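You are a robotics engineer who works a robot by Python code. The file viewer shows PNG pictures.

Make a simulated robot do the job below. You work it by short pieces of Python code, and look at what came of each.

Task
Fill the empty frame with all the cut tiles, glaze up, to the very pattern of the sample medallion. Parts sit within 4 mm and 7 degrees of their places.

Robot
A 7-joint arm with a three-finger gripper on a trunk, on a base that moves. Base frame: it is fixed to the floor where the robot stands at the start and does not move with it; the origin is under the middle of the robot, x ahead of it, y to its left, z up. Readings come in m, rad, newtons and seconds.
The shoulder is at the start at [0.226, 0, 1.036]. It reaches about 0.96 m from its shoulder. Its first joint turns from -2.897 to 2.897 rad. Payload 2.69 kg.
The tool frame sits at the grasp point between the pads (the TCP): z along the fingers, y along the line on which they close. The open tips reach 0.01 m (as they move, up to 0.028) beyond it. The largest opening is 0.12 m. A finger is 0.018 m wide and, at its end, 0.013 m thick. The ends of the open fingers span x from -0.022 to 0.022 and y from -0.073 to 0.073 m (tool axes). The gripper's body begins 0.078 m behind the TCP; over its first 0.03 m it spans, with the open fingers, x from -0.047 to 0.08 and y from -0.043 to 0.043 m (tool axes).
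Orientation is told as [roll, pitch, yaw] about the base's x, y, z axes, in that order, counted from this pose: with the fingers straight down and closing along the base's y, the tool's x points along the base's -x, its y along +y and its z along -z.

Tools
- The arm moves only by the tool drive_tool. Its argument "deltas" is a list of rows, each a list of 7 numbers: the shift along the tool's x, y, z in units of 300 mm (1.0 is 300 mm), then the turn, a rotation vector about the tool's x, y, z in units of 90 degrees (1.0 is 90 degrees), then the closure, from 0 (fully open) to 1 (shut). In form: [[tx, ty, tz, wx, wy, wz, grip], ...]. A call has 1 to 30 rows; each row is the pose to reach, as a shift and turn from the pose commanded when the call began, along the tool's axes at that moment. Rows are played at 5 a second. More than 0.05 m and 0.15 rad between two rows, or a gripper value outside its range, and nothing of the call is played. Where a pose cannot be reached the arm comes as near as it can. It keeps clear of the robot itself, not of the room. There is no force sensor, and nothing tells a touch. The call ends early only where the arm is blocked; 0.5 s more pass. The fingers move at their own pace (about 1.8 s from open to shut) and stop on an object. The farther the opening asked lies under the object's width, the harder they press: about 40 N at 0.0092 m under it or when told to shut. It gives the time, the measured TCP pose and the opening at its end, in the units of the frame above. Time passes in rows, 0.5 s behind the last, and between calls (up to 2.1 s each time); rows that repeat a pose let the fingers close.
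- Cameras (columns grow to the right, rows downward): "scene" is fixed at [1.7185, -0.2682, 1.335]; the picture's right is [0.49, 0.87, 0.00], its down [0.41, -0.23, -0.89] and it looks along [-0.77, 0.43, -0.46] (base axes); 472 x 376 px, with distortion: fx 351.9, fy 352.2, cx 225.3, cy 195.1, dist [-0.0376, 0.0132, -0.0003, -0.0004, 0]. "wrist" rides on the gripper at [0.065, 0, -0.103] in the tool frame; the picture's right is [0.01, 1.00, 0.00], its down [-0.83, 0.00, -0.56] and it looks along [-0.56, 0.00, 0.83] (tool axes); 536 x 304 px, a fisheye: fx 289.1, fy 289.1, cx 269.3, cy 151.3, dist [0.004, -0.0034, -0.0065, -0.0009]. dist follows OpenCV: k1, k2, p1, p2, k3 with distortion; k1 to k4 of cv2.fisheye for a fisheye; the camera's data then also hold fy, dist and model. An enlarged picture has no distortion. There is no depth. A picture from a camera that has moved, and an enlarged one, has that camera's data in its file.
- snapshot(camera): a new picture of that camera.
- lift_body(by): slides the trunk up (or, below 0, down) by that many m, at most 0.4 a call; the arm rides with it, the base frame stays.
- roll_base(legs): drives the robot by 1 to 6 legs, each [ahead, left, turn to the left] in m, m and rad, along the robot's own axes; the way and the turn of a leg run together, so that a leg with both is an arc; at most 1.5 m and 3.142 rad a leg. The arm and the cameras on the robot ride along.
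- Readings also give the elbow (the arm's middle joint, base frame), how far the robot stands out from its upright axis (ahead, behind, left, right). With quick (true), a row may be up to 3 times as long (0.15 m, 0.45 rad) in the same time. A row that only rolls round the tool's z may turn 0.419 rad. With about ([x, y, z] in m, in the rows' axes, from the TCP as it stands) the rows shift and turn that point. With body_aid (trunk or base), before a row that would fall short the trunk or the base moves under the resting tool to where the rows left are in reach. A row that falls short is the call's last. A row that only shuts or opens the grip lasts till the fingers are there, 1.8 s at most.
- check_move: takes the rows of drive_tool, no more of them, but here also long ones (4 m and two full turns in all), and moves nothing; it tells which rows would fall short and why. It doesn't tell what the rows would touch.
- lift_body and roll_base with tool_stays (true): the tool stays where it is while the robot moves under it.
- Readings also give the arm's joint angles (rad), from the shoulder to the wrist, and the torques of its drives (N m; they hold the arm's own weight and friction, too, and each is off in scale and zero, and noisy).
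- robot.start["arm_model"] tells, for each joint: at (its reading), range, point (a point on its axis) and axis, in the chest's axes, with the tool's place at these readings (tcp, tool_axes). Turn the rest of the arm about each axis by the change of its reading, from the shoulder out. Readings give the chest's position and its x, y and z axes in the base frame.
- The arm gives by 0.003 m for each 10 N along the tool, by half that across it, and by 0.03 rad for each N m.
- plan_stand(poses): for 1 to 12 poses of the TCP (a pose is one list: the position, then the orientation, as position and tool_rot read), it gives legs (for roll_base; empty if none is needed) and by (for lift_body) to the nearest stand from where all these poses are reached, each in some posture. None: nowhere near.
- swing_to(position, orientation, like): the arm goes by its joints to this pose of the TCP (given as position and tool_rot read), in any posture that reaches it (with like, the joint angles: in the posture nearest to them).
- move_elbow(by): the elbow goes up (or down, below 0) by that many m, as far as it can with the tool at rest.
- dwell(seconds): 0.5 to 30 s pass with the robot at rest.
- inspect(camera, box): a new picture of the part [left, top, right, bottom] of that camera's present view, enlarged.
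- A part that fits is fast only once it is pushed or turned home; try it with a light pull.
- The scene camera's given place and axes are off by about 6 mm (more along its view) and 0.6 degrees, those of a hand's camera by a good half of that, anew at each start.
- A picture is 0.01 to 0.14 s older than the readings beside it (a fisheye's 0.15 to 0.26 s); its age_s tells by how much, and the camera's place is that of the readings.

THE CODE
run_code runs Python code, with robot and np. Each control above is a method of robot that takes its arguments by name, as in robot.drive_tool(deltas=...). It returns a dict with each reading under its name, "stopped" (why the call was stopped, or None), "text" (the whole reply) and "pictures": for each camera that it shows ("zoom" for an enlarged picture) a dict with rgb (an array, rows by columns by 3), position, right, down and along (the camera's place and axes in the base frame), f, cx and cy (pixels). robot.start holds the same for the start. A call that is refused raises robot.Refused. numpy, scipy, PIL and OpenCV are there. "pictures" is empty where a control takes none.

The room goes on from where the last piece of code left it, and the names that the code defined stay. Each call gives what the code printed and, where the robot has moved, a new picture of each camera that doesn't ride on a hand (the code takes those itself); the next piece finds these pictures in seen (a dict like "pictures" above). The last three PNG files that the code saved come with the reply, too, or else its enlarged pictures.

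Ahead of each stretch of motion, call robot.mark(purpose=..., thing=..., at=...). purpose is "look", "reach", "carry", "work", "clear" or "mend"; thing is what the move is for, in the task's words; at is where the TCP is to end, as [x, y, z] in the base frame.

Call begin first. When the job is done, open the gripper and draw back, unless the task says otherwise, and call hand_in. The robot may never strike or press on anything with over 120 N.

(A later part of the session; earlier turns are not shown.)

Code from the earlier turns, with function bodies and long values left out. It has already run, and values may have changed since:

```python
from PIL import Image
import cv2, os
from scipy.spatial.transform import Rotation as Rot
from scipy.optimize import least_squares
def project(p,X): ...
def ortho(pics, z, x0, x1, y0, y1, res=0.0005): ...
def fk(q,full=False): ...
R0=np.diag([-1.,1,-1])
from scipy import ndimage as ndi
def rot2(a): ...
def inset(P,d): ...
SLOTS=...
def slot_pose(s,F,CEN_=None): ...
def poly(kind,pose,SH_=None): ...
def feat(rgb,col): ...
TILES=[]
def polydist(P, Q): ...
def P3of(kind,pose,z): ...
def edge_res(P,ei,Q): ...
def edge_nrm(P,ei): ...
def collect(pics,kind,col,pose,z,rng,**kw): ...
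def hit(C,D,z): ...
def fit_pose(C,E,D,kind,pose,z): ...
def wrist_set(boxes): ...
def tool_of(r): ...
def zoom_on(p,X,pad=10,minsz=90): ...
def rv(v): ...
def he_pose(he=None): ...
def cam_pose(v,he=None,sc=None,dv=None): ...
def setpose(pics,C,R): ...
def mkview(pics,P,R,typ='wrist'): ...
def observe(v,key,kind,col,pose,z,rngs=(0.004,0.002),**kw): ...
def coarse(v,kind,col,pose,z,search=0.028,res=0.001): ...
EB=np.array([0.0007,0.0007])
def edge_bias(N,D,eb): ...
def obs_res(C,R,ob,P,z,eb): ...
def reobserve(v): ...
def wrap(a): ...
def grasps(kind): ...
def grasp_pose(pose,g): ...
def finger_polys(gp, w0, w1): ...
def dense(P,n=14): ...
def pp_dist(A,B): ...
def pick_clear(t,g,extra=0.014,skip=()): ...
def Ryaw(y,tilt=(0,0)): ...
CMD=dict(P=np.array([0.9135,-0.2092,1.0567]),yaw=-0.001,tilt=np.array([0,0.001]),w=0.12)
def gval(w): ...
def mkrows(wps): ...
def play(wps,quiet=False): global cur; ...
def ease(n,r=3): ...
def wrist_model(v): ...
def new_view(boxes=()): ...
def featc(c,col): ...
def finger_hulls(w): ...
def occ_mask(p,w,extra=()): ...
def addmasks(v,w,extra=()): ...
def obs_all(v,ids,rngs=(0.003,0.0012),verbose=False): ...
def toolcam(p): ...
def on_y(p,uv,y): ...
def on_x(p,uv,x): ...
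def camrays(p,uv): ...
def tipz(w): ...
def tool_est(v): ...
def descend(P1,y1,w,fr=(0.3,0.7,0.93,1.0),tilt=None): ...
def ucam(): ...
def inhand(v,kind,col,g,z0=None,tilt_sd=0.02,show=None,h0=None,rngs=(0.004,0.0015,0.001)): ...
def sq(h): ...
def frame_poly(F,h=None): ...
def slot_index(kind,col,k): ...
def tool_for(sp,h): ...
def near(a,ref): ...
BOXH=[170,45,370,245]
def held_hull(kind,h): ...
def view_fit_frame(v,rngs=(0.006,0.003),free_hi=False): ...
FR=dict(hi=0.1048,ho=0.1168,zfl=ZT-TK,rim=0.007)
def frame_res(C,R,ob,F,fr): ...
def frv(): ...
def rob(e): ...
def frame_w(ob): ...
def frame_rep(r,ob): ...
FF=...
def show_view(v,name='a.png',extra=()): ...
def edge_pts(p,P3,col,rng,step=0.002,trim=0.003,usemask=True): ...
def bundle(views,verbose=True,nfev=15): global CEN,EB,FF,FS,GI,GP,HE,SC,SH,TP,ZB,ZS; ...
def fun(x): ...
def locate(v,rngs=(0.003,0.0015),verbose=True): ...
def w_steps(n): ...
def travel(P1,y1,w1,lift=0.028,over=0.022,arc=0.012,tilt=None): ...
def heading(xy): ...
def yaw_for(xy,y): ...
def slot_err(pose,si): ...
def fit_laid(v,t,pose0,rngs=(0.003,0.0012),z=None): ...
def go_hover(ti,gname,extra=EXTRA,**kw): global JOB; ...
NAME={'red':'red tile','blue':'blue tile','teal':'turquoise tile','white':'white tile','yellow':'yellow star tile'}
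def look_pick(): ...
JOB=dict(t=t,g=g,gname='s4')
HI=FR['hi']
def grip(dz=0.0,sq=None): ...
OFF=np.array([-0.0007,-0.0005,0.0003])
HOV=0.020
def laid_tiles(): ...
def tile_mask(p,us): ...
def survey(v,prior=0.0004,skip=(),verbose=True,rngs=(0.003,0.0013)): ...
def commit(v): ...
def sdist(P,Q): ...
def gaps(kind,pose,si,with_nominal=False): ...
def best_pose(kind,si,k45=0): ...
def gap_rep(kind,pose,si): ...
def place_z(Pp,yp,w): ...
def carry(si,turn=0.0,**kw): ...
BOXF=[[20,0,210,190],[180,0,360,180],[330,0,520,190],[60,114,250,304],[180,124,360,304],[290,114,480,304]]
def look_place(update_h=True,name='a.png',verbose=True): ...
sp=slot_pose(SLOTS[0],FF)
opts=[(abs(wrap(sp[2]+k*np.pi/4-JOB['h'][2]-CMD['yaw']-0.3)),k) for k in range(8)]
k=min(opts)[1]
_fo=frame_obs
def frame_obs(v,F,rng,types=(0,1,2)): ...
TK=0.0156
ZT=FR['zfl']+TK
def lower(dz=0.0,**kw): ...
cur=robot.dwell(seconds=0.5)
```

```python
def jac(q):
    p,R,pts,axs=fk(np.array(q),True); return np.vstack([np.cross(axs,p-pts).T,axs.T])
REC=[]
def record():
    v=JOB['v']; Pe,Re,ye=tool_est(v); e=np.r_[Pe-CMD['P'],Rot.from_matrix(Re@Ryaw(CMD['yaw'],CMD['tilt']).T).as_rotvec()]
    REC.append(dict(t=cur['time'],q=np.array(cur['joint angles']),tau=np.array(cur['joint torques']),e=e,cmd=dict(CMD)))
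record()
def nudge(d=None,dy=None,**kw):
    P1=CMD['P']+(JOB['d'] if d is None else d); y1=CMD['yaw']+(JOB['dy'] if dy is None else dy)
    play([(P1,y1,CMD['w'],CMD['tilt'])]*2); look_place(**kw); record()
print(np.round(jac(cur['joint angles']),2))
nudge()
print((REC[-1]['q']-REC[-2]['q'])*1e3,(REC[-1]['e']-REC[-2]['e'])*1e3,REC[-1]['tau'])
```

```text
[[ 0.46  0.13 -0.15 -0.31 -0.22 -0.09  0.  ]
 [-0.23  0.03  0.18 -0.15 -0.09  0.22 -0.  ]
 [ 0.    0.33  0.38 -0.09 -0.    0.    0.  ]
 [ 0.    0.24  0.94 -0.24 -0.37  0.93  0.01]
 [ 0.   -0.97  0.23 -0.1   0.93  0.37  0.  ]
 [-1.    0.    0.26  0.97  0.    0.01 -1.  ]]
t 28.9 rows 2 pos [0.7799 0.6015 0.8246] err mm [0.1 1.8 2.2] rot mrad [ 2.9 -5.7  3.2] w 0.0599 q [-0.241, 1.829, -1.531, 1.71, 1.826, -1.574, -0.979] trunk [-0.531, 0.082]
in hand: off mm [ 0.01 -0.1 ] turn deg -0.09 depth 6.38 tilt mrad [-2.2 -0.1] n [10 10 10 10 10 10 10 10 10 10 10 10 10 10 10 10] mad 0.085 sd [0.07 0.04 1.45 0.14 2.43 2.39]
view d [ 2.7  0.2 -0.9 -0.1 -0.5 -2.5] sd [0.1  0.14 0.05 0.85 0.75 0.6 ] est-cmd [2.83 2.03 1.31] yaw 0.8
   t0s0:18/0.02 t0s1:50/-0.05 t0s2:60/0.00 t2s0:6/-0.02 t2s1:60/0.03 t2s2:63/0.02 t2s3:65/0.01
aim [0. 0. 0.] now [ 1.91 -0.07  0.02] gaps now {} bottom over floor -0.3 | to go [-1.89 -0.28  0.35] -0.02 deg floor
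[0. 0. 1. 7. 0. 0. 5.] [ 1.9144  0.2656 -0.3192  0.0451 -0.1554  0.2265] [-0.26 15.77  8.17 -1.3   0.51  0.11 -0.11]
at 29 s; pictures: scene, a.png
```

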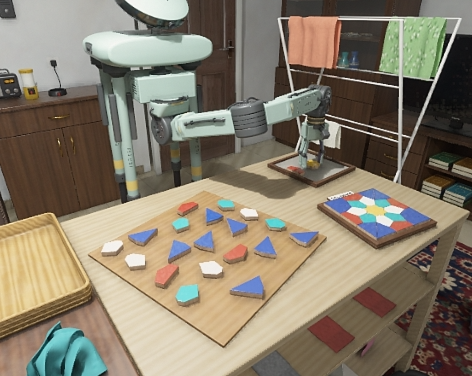

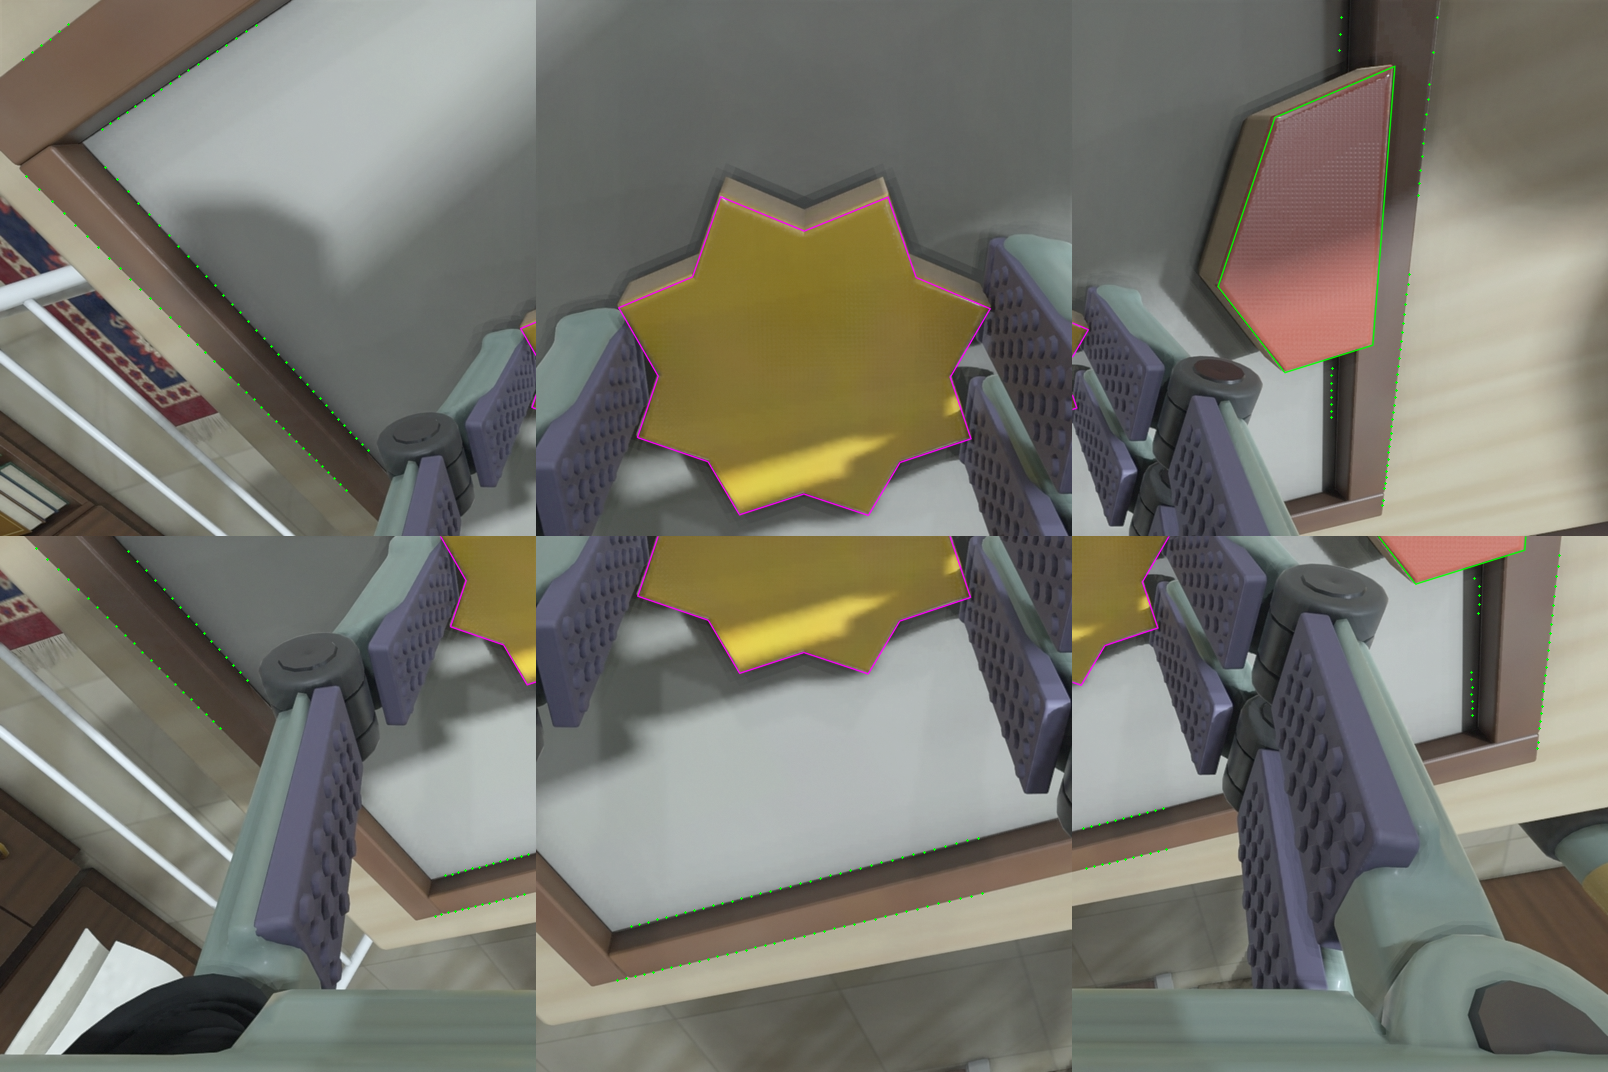

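```python
def scene_view():
    pics=[robot.inspect(camera='scene',box=b)['pictures']['zoom'] for b in ([262,135,340,197],[285,135,363,197])]
    v=mkview(pics,np.zeros(3),np.eye(3),'scene'); setpose(pics,*cam_pose(v)); return v
vs=scene_view()
for u,p0 in ((TILES[20],JOB['now']),(TILES[1],TILES[1]['laid'])):
    r=fit_laid(vs,u,p0); print(u['id'],slot_err(r[0],0 if u['id']==20 else u['slot']),r[1:])
Image.fromarray(ortho(vs['pics'],ZT,0.64,0.92,0.46,0.74,0.0003)).save('a.png')
```

```text
20 [-1.3059  0.4953 -0.3212] (array([0.0003, 0.0003, 0.0113]), array([12, 12,  8, 10,  5,  7,  1,  0,  0,  0,  0,  0,  7, 12,  9,  8]), np.float64(-0.00015693674856099378), np.float64(0.0002348860570186783))
1 [ 0.9838  0.1597 -0.1299] (array([0.0004, 0.0003, 0.0138]), array([37, 24, 72,  3,  8]), np.float64(-6.291499868775545e-05), np.float64(6.397462459787851e-05))
at 29 s; pictures: a.png
```

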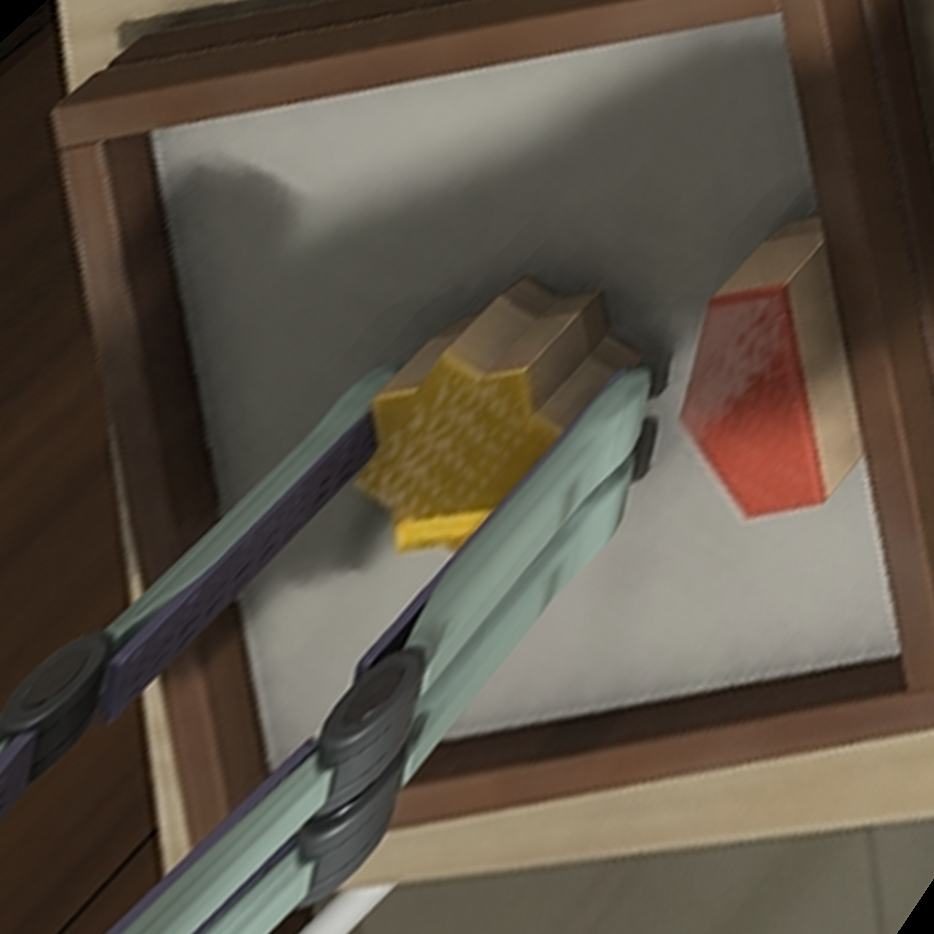

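```python
def settle():
    global cur
    cur=robot.dwell(seconds=0.5)
REC.pop(); settle(); look_place(); record()
print((REC[-1]['q']-REC[-2]['q'])*1e3,(REC[-1]['e']-REC[-2]['e'])*1e3,REC[-1]['tau'])
```

```text
in hand: off mm [ 0.01 -0.1 ] turn deg -0.08 depth 6.38 tilt mrad [-2.4 -0.4] n [10 10 10 10 10 10 10 10 10 10 10 10 10 10 10 10] mad 0.078 sd [0.07 0.04 1.45 0.14 2.42 2.4 ]
view d [ 0.9 -0.3 -0.9 -0.2 -0.4 -2. ] sd [0.1  0.14 0.05 0.86 0.77 0.61] est-cmd [0.89 1.54 1.32] yaw 1.2
   t0s0:17/0.01 t0s1:51/-0.03 t0s2:60/-0.00 t2s0:3/-0.02 t2s1:61/0.01 t2s2:62/0.02 t2s3:64/0.00
aim [0. 0. 0.] now [-0.1  -0.19  0.05] gaps now {} bottom over floor -0.4 | to go [0.06 0.2  0.36] -0.05 deg floor
[0. 0. 1. 7. 0. 0. 5.] [-0.0262 -0.2215 -0.3171 -0.0452 -0.0446  0.6699] [-0.26 16.04  8.12 -1.23  0.43  0.06 -0.13]
at 29 s; pictures: scene, a.png
```

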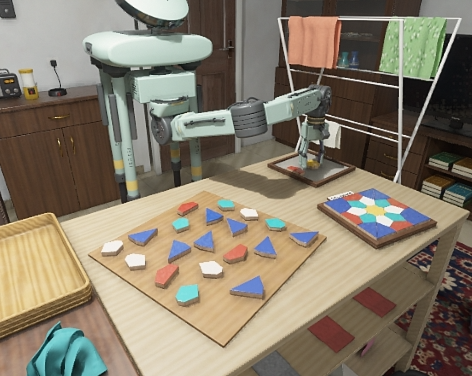

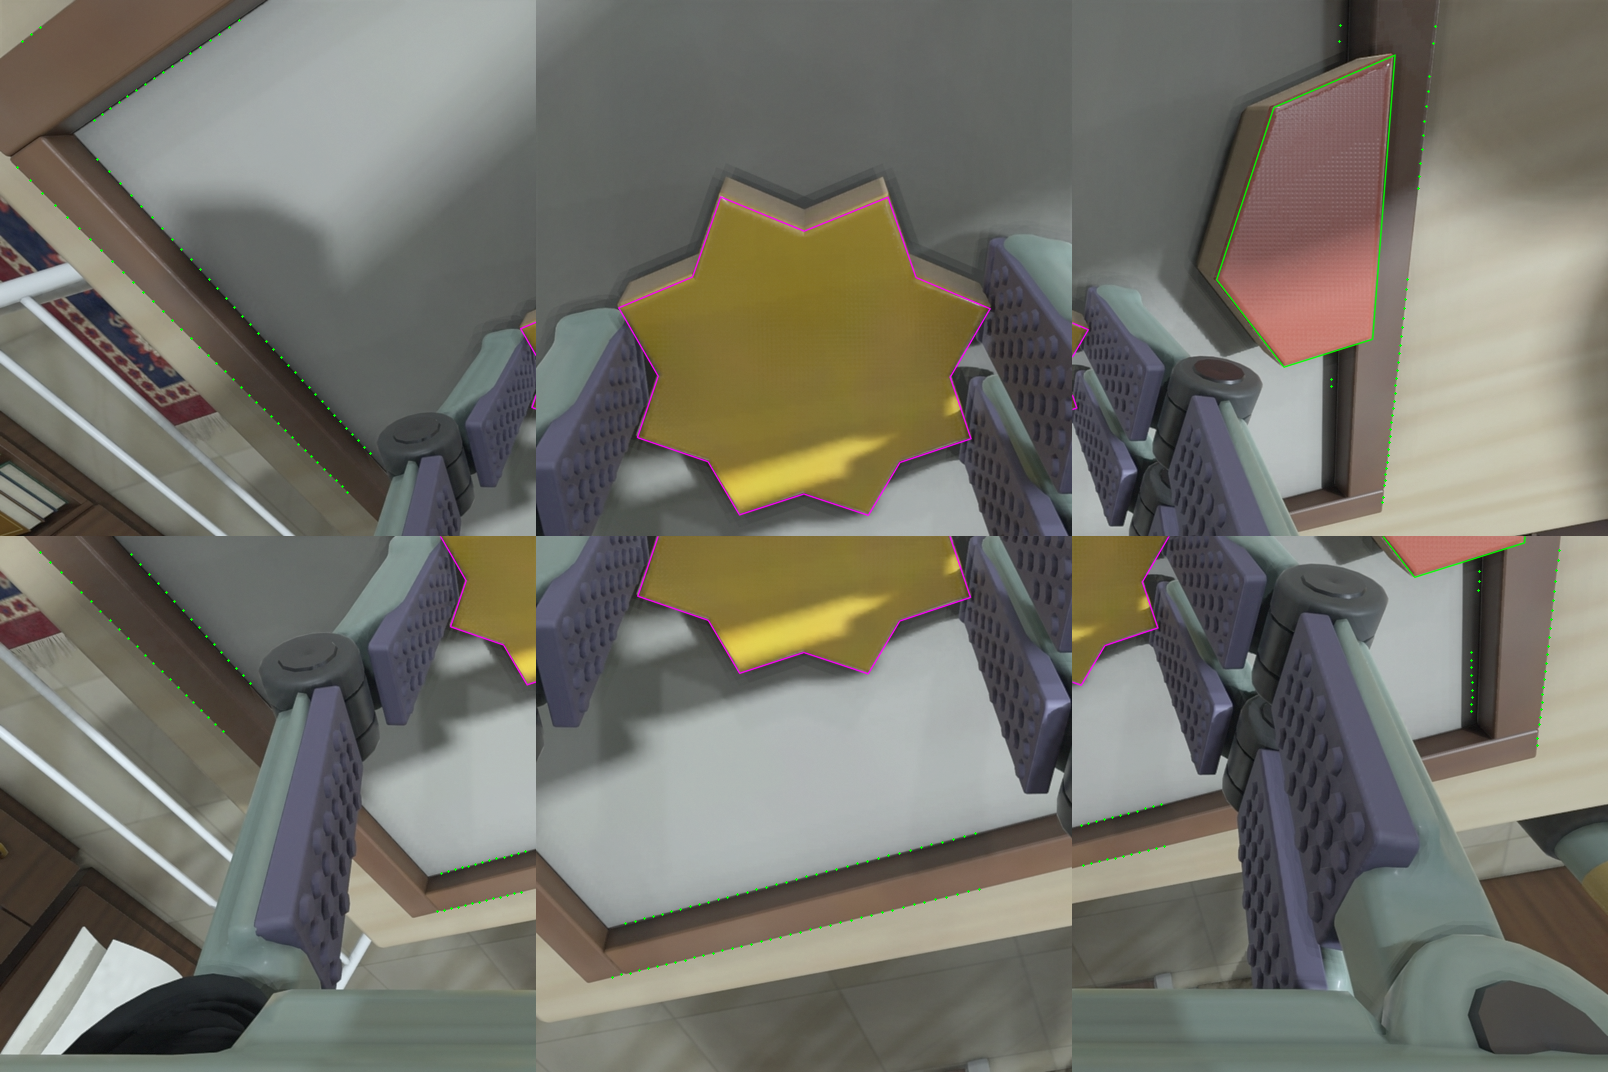

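```python
OFF=np.array([0.0008,0.0015,0.0014])
def release(corr=False,wait=False,opening=0.008,name='r.png'):
    t=JOB['t']; si=JOB['si']; tl=CMD['tilt']; P1=CMD['P'].copy(); y1=CMD['yaw']; wps=[]; guess=JOB['now'].copy()
    if corr:
        P1=P1+np.r_[JOB['d'][:2],0 if corr is True else corr]; y1+=JOB['dy']; wps=[(P1,y1,CMD['w'],tl)]*2; guess=JOB['sp'].copy()
    robot.mark(purpose='clear',thing=NAME[t['col']],at=[float(v) for v in P1])
    play(wps+[(P1,y1,JOB['g'][2]+opening,tl)])
    if wait: settle()
    t['slot']=si; t['laid']=guess; t['sd']=0.001
    v=new_view(BOXF); addmasks(v,v['w']); survey(v); commit(v); JOB['vr']=v; LAIDVIEWS.append(v)
    print('LAID',t['id'],'err',np.round(slot_err(t['laid'],si),2),'shift at release',np.round((t['laid']-guess)*[1e3,1e3,57.3],2),'gaps',gap_rep(t['kind'],t['laid'],si))
    show_view(v,name,[(P3of(u['kind'],u['laid'],ZT),(0,255,0)) for u in laid_tiles()])
LAIDVIEWS=[]
release()
go_hover(19,'parL')
```

```text
t 30.1 rows 1 pos [0.7805 0.5999 0.8222] err mm [ 0.7  0.2 -0.2] rot mrad [-5.5 -1.9  3.2] w 0.0676 q [-0.244, 1.827, -1.534, 1.707, 1.829, -1.576, -0.979] trunk [-0.531, 0.082]
view d [-0.5  2.1 -1.8  0.1 -0.1 -1.9] sd [0.1  0.14 0.05 0.86 0.77 0.63] est-cmd [ 0.19  2.25 -2.  ] yaw 1.3
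   t0s0:15/-0.00 t0s1:48/-0.04 t0s2:64/-0.00 t2s1:57/0.01 t2s2:65/0.01 t2s3:63/-0.00
LAID 20 err [ 0.1  -0.22  0.42] shift at release [0.2  0.01 0.37] gaps {}
tile 19 red clear (0.020650167322995322, 15) yaw 168 -> 21 q7 0.60
t 35.1 rows 24 pos [0.8586 0.0612 0.8463] err mm [ 2.7 -0.2 -0.7] rot mrad [5.  0.9 4.4] w 0.0787 q [1.491, 1.829, -1.253, 2.363, 1.979, -1.6, 0.548] trunk [-0.531, 0.082]
seen [9, 14, 15, 16, 19] view d [-2.2  1.1  1.7 -0.6  1.7 -0.2] est-cmd [0.5 0.8 1. ] tile d [ 0.  -0.5 -4.2] n [ 6 16 30 18 18] mad 0.079 | to go [ -0.4  -1.3 -27. ] -0.48 deg
at 35 s; pictures: scene, r.png, p.png
```

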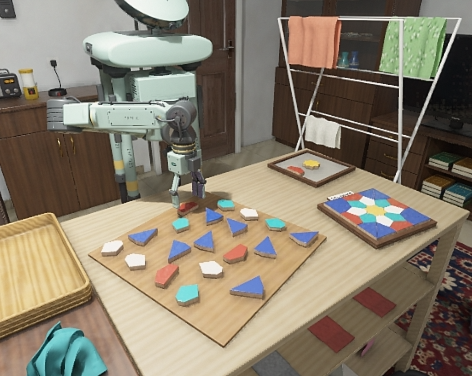

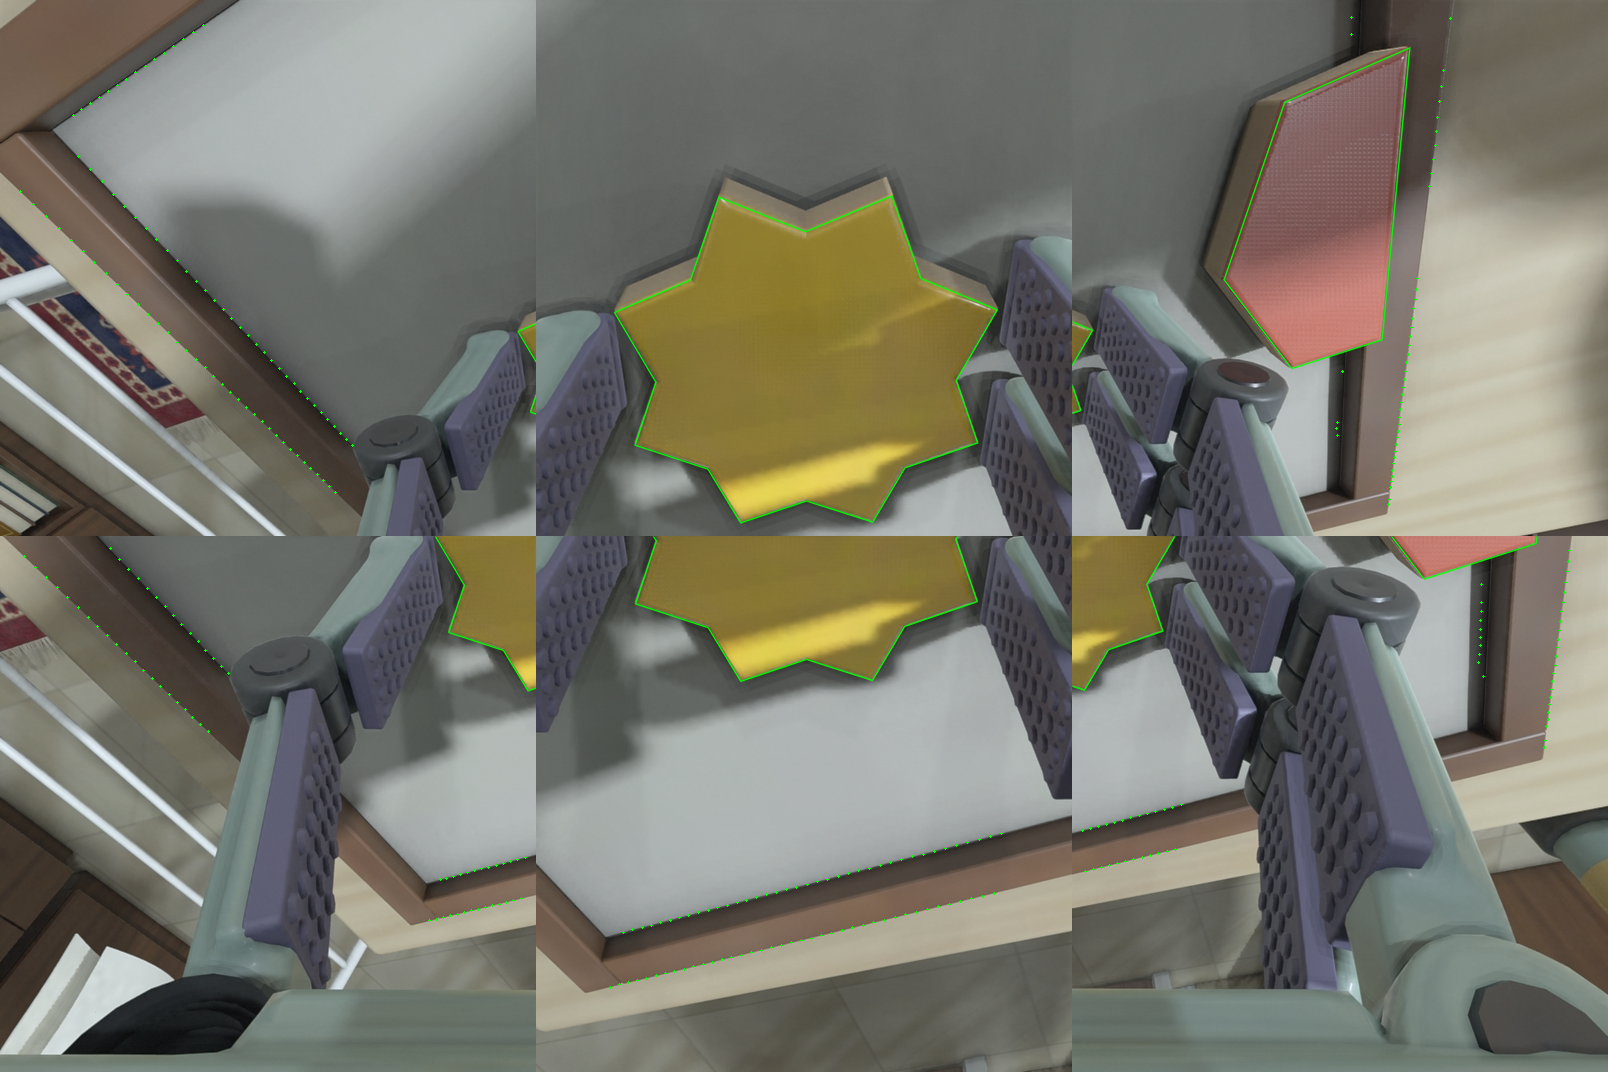

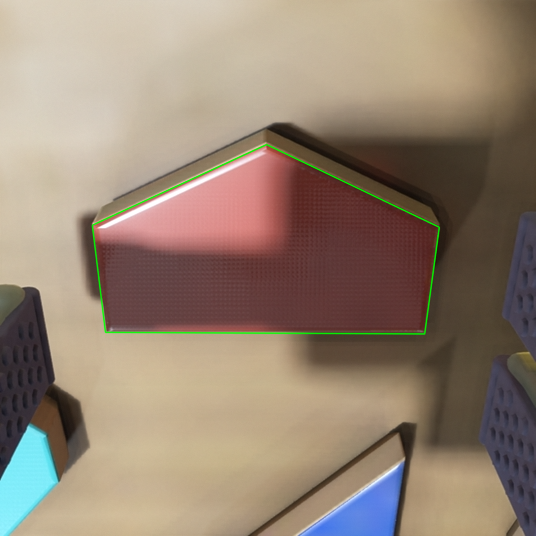

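```python
OFF=np.array([0.0005,0.0015,0.0])
def carry(si,turn=0.0,**kw):
    t=JOB['t']; JOB['si']=si; JOB['turn']=turn; sp=best_pose(t['kind'],si); JOB['sp']=sp
    Pp,yp=tool_for(sp+[0,0,turn],JOB['h']); yp=yaw_for(Pp,yp)
    print('slot',si,SLOTS[si][:2],'aim',np.round(slot_err(sp,si),2),gap_rep(t['kind'],sp,si),'yaw %.0f -> %.0f'%(np.degrees(CMD['yaw']),np.degrees(yp)),'q7 %.2f'%(heading(Pp)-yp),place_z(Pp,yp,JOB['g'][2]))
    wps=travel(Pp-OFF+[0,0,HOV],yp,CMD['w'],**{'lift':0.034,'over':0.016,**kw})
    txt=robot.check_move(deltas=mkrows(wps))['text']
    if 'every row' not in txt: raise RuntimeError(txt)
    robot.mark(purpose='carry',thing=NAME[t['col']],at=[float(v) for v in Pp])
    play(wps); settle(); look_place(); record()
def lower(dz=0.0,**kw):
    P1=CMD['P']+JOB['d']+[0,0,dz]; y1=CMD['yaw']+JOB['dy']
    play(descend(P1,y1,CMD['w'],fr=(0.2,0.6,0.9,1.0))); settle(); look_place(**kw); record()
    print('dq',np.round((REC[-1]['q']-REC[-2]['q'])*1e3),'de',np.round((REC[-1]['e']-REC[-2]['e'])*1e3,2))
grip(dz=0.001)
carry(slot_index('red','red',0))
```

```text
t 36.9 rows 5 pos [0.8564 0.0618 0.8196] err mm [ 0.9  1.7 -1.4] rot mrad [2.8 1.1 3.7] w 0.0661 q [1.492, 1.798, -1.318, 2.393, 1.911, -1.569, 0.565] trunk [-0.531, 0.082]
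width expected 0.0662
in hand: off mm [-0.34  0.04] turn deg -0.14 depth 7.45 tilt mrad [0.9 2.4] n [29  8 53 17 33] mad 0.058 sd [0.08 0.07 2.29 0.17 2.75 2.82]
slot 3 ('red', 'red') aim [-0.08  0.   -0.01] {'rim': 1.18} yaw 21 -> 11 q7 1.54 (np.float64(0.8223344294353498), 'rim')
t 41.0 rows 18 pos [0.8724 0.6184 0.8421] err mm [-0.   0.6 -0.1] rot mrad [2.4 3.5 0.2] w 0.0661 q [-0.253, 1.84, -1.559, 1.428, 1.838, -1.62, 1.504] trunk [-0.531, 0.082]
in hand: off mm [-0.1  -0.03] turn deg -0.05 depth 6.77 tilt mrad [ 0.6 -0.5] n [32  8 51 19 33] mad 0.053 sd [0.07 0.07 2.24 0.16 2.78 2.78]
view d [-0.2  0.4  0.1 -0.7 -0.2 -0.3] sd [0.15 0.19 0.05 1.41 1.18 1.02] est-cmd [0.03 0.75 0.09] yaw -0.0
   t0s0:5/0.00 t0s1:32/-0.04 t2s1:30/0.08 t2s3:21/-0.02
aim [-0.08  0.   -0.01] now [-0.61 -0.64  0.03] gaps now {'rim': 1.71} bottom over floor 19.8 | to go [  0.41   0.73 -19.76] -0.04 deg floor
at 41 s; pictures: scene, h.png, a.png
```

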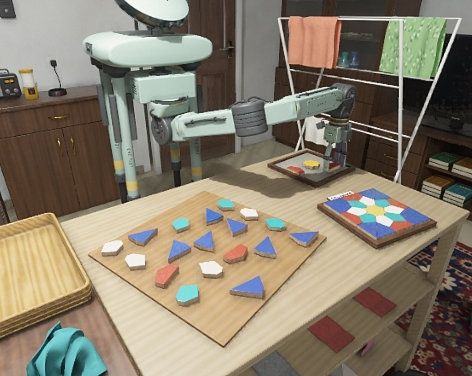

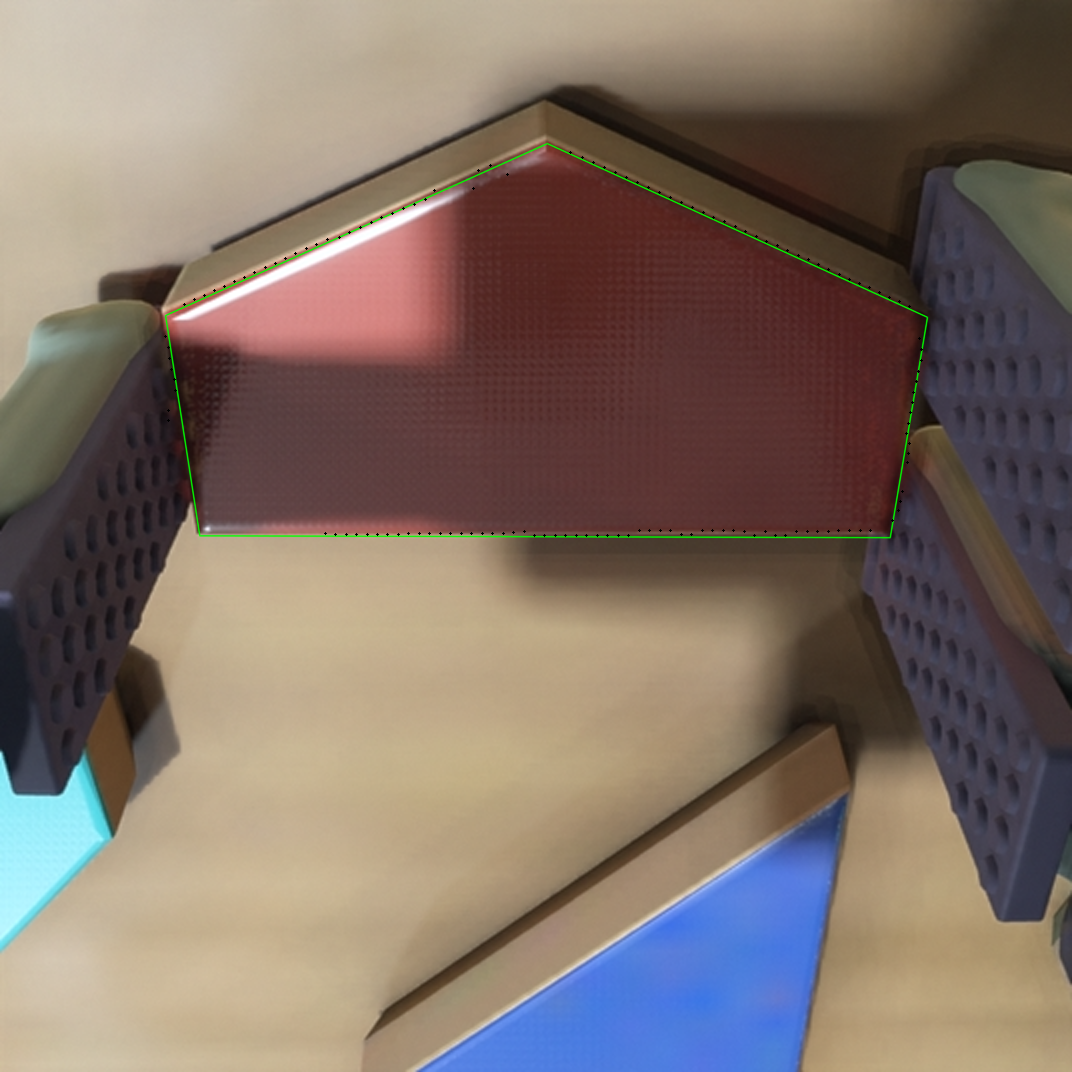

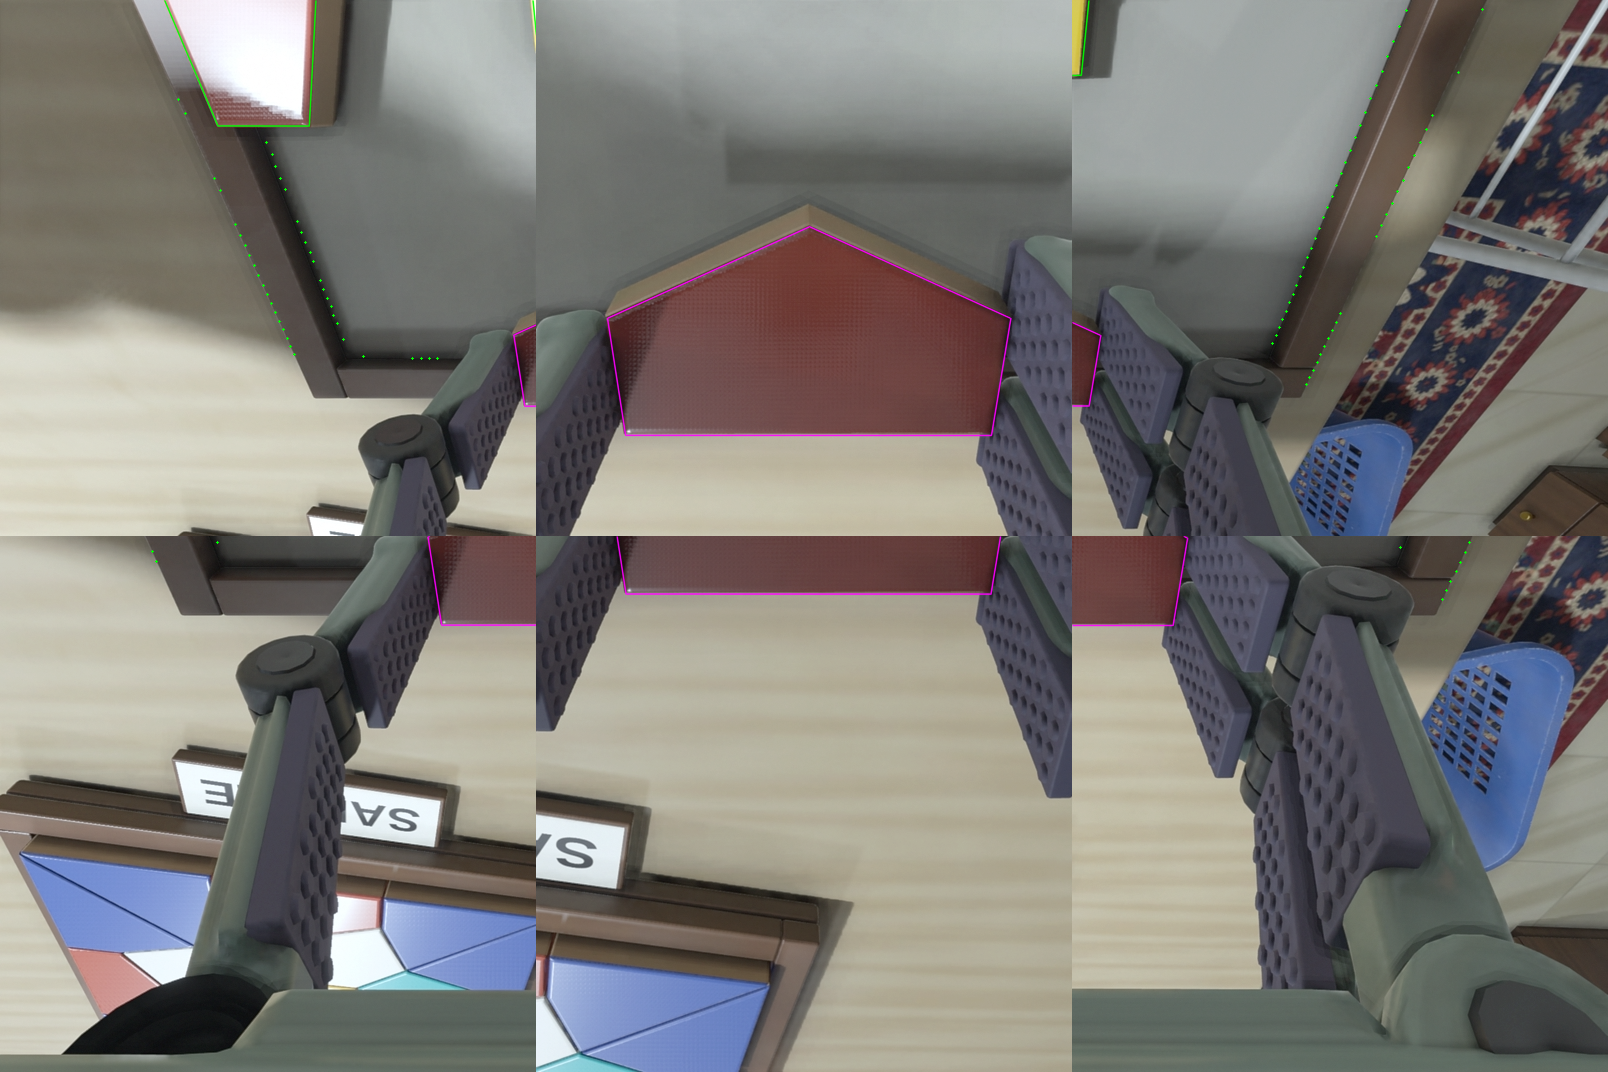

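```python
def frame_obs(v,F,rng,types=(0,1,2)):
    C,R=cam_pose(v); setpose(v['pics'],C,R); E=[];D=[];T=[]
    ds=0.00005; s=np.arange(-rng-0.0012,rng+0.0012,ds); k=int(0.0008/ds)
    for p in v['pics']:
        if '_g' not in p: p['_g']=cv2.GaussianBlur(p['rgb'].astype(np.float32),(0,0),0.6)
        f=p['_g']; h,w=f.shape[:2]; p['fe']=[]
        for ty in types:
          hs=FR['ho'] if ty==2 else FR['hi']; P=frame_poly(F,hs); z=FR['zfl']+(FR['rim'] if ty else 0)
          for i in range(4):
            a,b=P[i],P[(i+1)%4]; e=(b-a)/np.linalg.norm(b-a); n=np.array([e[1],-e[0]]); side=(C[:2]-a)@n
            if (ty==1 and side<0.006) or (ty!=1 and side>-0.008) or (ty==0 and i==3): continue
            ts=np.arange(0.004,2*hs-0.004,0.003); sub=np.array([-0.001,0,0.001])
            X=a+(ts[:,None]+sub).reshape(-1)[:,None,None]*e+s[None,:,None]*n; X=np.concatenate([X,np.full(X.shape[:2]+(1,),z)],2)
            uv=project(p,X); ok=(uv[...,0].min(1)>2)&(uv[...,0].max(1)<w-3)&(uv[...,1].min(1)>2)&(uv[...,1].max(1)<h-3)&(((X-C)@R[:,2]).min(1)>0.02)
            if not ok.any(): continue
            U,V=uv[...,0].astype(np.float32),uv[...,1].astype(np.float32)
            for mk in ('mask','tmask'):
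                if p.get(mk) is not None: ok&=cv2.remap(p[mk],U,V,cv2.INTER_NEAREST).max(1)==0
            pr=cv2.remap(f,U,V,cv2.INTER_LINEAR).reshape(len(ts),3,len(s),3).mean(1); ok=ok.reshape(-1,3).all(1); uv=uv[1::3]
            for j in np.nonzero(ok)[0]:
                c=pr[j]; lum=c.mean(1); ch=(c[:,0]-c[:,2])/(lum+8); pxs=np.linalg.norm(uv[j,-1]-uv[j,0])/len(s); m=max(2,int(1.2/pxs))
                if 2*m>len(s)//2: continue
                if ty==0:
                    if abs(np.median(ch[:k]))>0.22: continue
                    vv=-lum/(np.median(lum[:k])+10); thr=0.08
                elif ty==1:
                    if abs(np.median(ch[:k]))>0.22 or np.median(ch[-k:])<np.median(ch[:k])+0.1: continue
                    m=max(m,4); vv=ch; thr=0.06
                else:
                    if np.median(c[-k:,1])<np.median(c[:k,1])*1.12: continue
                    vv=c[:,1]/(np.median(c[-k:,1])+10); thr=0.08
                gr=np.zeros(len(s)); gr[m:-m]=vv[2*m:]-vv[:-2*m]; gr=ndi.uniform_filter1d(gr,m); i2=int(np.argmax(gr))
                if gr[i2]<thr or abs(s[i2])>rng+0.0003: continue
                E.append(i); T.append(ty); D.append(camrays(p,uv[j,i2])[0]); p['fe'].append(uv[j,i2])
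    return (np.array(T,int),np.array(E,int),np.array(D).reshape(-1,3))
def finger_hulls(w):
    H=[]; zt=tipz(w)
    for x0,x1,s in ((-0.009,0.009,-1),(-0.022,-0.004,1),(0.004,0.022,1)):
        H.append(np.array([[x,s*y,z] for x in (x0-0.0005,x1+0.0005) for y in (w/2-0.0005,w/2+0.0125) for z in (zt,zt-0.038)]))
        H.append(np.array([[x,s*y,z] for x in (x0-0.002,x1+0.002) for y in (w/2+0.001,w/2+0.017) for z in (zt-0.037,zt-0.053)]))
        H.append(np.array([[x,s*y,z] for x in (x0-0.001,x1+0.001) for y,z in ((w/2-0.001,zt-0.047),(w/2+0.016,zt-0.047),(0.019,-0.07),(0.036,-0.07))]))
    return H
look_place(update_h=False); REC.pop(); record()
lower(dz=0.0005)
```

```text
in hand: off mm [-0.11 -0.05] turn deg -0.04 depth 6.79 tilt mrad [ 0.6 -0.4] n [32  6 51 19 33] mad 0.024 sd [0.08 0.07 2.22 0.16 2.78 2.79]
view d [-0.1  0.3  0.1  0.3 -0.  -0.7] sd [0.11 0.15 0.06 1.11 1.14 0.72] est-cmd [0.14 0.63 0.08] yaw -0.5
   t0s0:7/-0.00 t0s1:33/-0.04 t2s0:22/0.02 t2s1:42/0.13 t2s3:36/-0.02
aim [-0.08  0.   -0.01] now [-0.52 -0.76  0.  ] gaps now {'rim': 1.64} bottom over floor 19.8 | to go [  0.3    0.83 -19.74] -0.02 deg floor
t 42.4 rows 4 pos [0.874  0.6208 0.8248] err mm [1.3 2.1 1.8] rot mrad [4.7 1.9 0.5] w 0.0661 q [-0.253, 1.812, -1.573, 1.436, 1.81, -1.597, 1.508] trunk [-0.531, 0.082]
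in hand: off mm [-0.33 -0.12] turn deg 0.08 depth 7.37 tilt mrad [0.5 1.6] n [32  6 52 19 33] mad 0.047 sd [0.07 0.06 2.52 0.15 2.81 2.73]
view d [-0.7 -0.1 -0.7  0.1  0.9 -1. ] sd [0.09 0.14 0.05 1.1  1.1  0.77] est-cmd [0.56 1.96 1.  ] yaw -0.5
   t0s0:3/0.00 t0s1:34/-0.04 t2s0:89/-0.00 t2s1:43/0.04 t2s3:37/-0.00
aim [-0.08  0.   -0.01] now [0.57 1.21 0.07] gaps now {'rim': 0.5} bottom over floor 1.6 | to go [-0.41 -1.31 -1.56] -0.09 deg floor
dq [  0. -28. -14.  10. -28.  23.   5.] de [ 0.41  1.33  0.93  2.44 -2.61  0.  ]
at 43 s; pictures: scene, a.png
```

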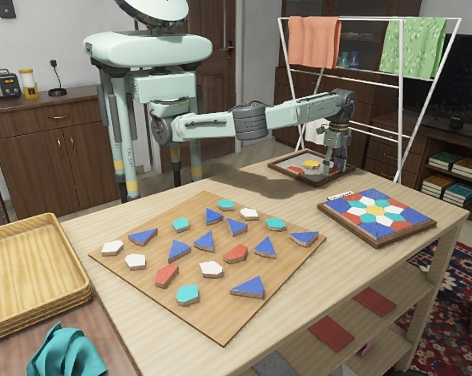

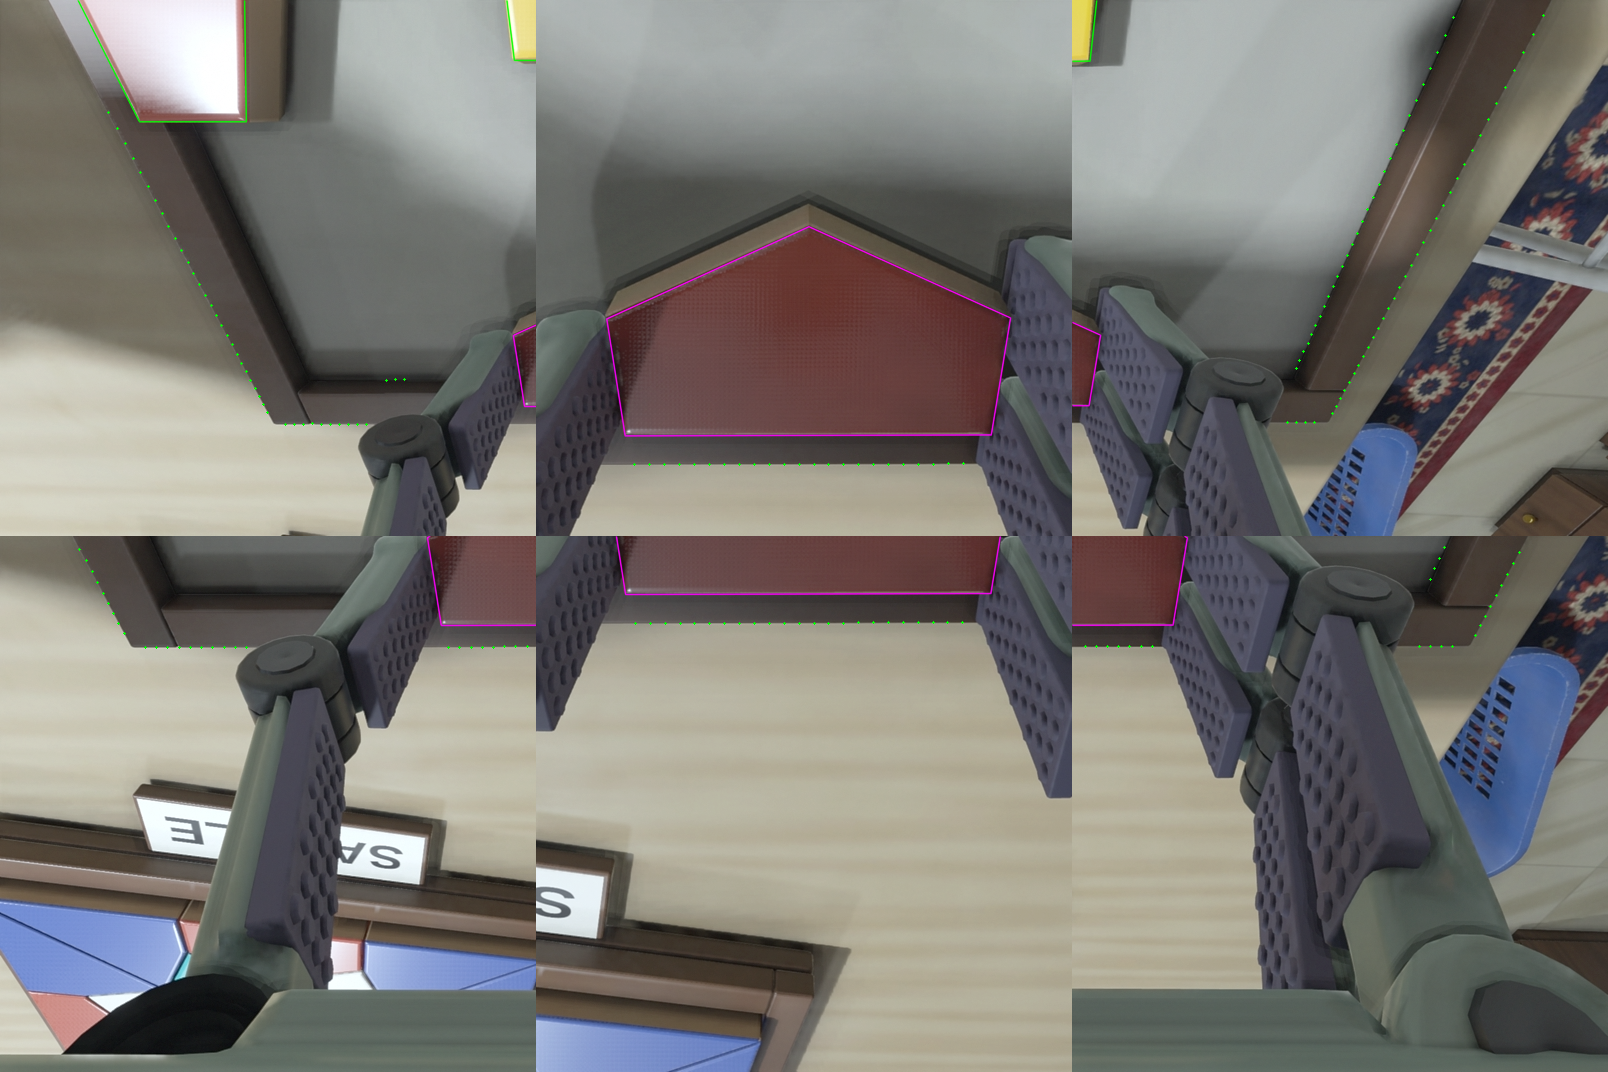

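```python
release(corr=-0.001)
go_hover(0,'diag')
```

```text
t 43.8 rows 3 pos [0.8732 0.618  0.823 ] err mm [0.9 0.6 1. ] rot mrad [ 4.  -5.4 -1. ] w 0.0738 q [-0.246, 1.812, -1.573, 1.45, 1.805, -1.595, 1.515] trunk [-0.531, 0.082]
view d [ 0.1  0.4 -0.3 -0.1  0.3  0. ] sd [0.09 0.15 0.05 1.11 1.07 0.77] est-cmd [1.01 1.03 0.72] yaw -0.9
   t0s0:9/-0.30 t0s1:34/-0.04 t2s0:94/0.04 t2s1:44/0.04 t2s3:38/-0.03
LAID 19 err [ 0.15 -0.15  0.49] shift at release [ 0.25 -0.11  0.5 ] gaps {'rim': 0.68}
tile 0 blue clear (0.03958994812811149, 3) yaw 11 -> 95 q7 -1.40
t 48.5 rows 21 pos [1.2421 0.0514 0.8467] err mm [-0.1  0.8 -2.1] rot mrad [ 1.9  1.2 -0.9] w 0.0626 q [0.443, 1.724, -1.454, 0.634, 1.569, -1.763, -1.456] trunk [-0.531, 0.082]
seen [0, 3, 4] view d [ 0.5 -1.4  0.9  0.2 -0.6  0. ] est-cmd [ 0.4 -0.6 -1.2] tile d [-0.1  0.3  7.3] n [30 44 31  9] mad 0.034 | to go [ -0.6   0.9 -24.8] 0.47 deg
at 48 s; pictures: scene, r.png, p.png
```

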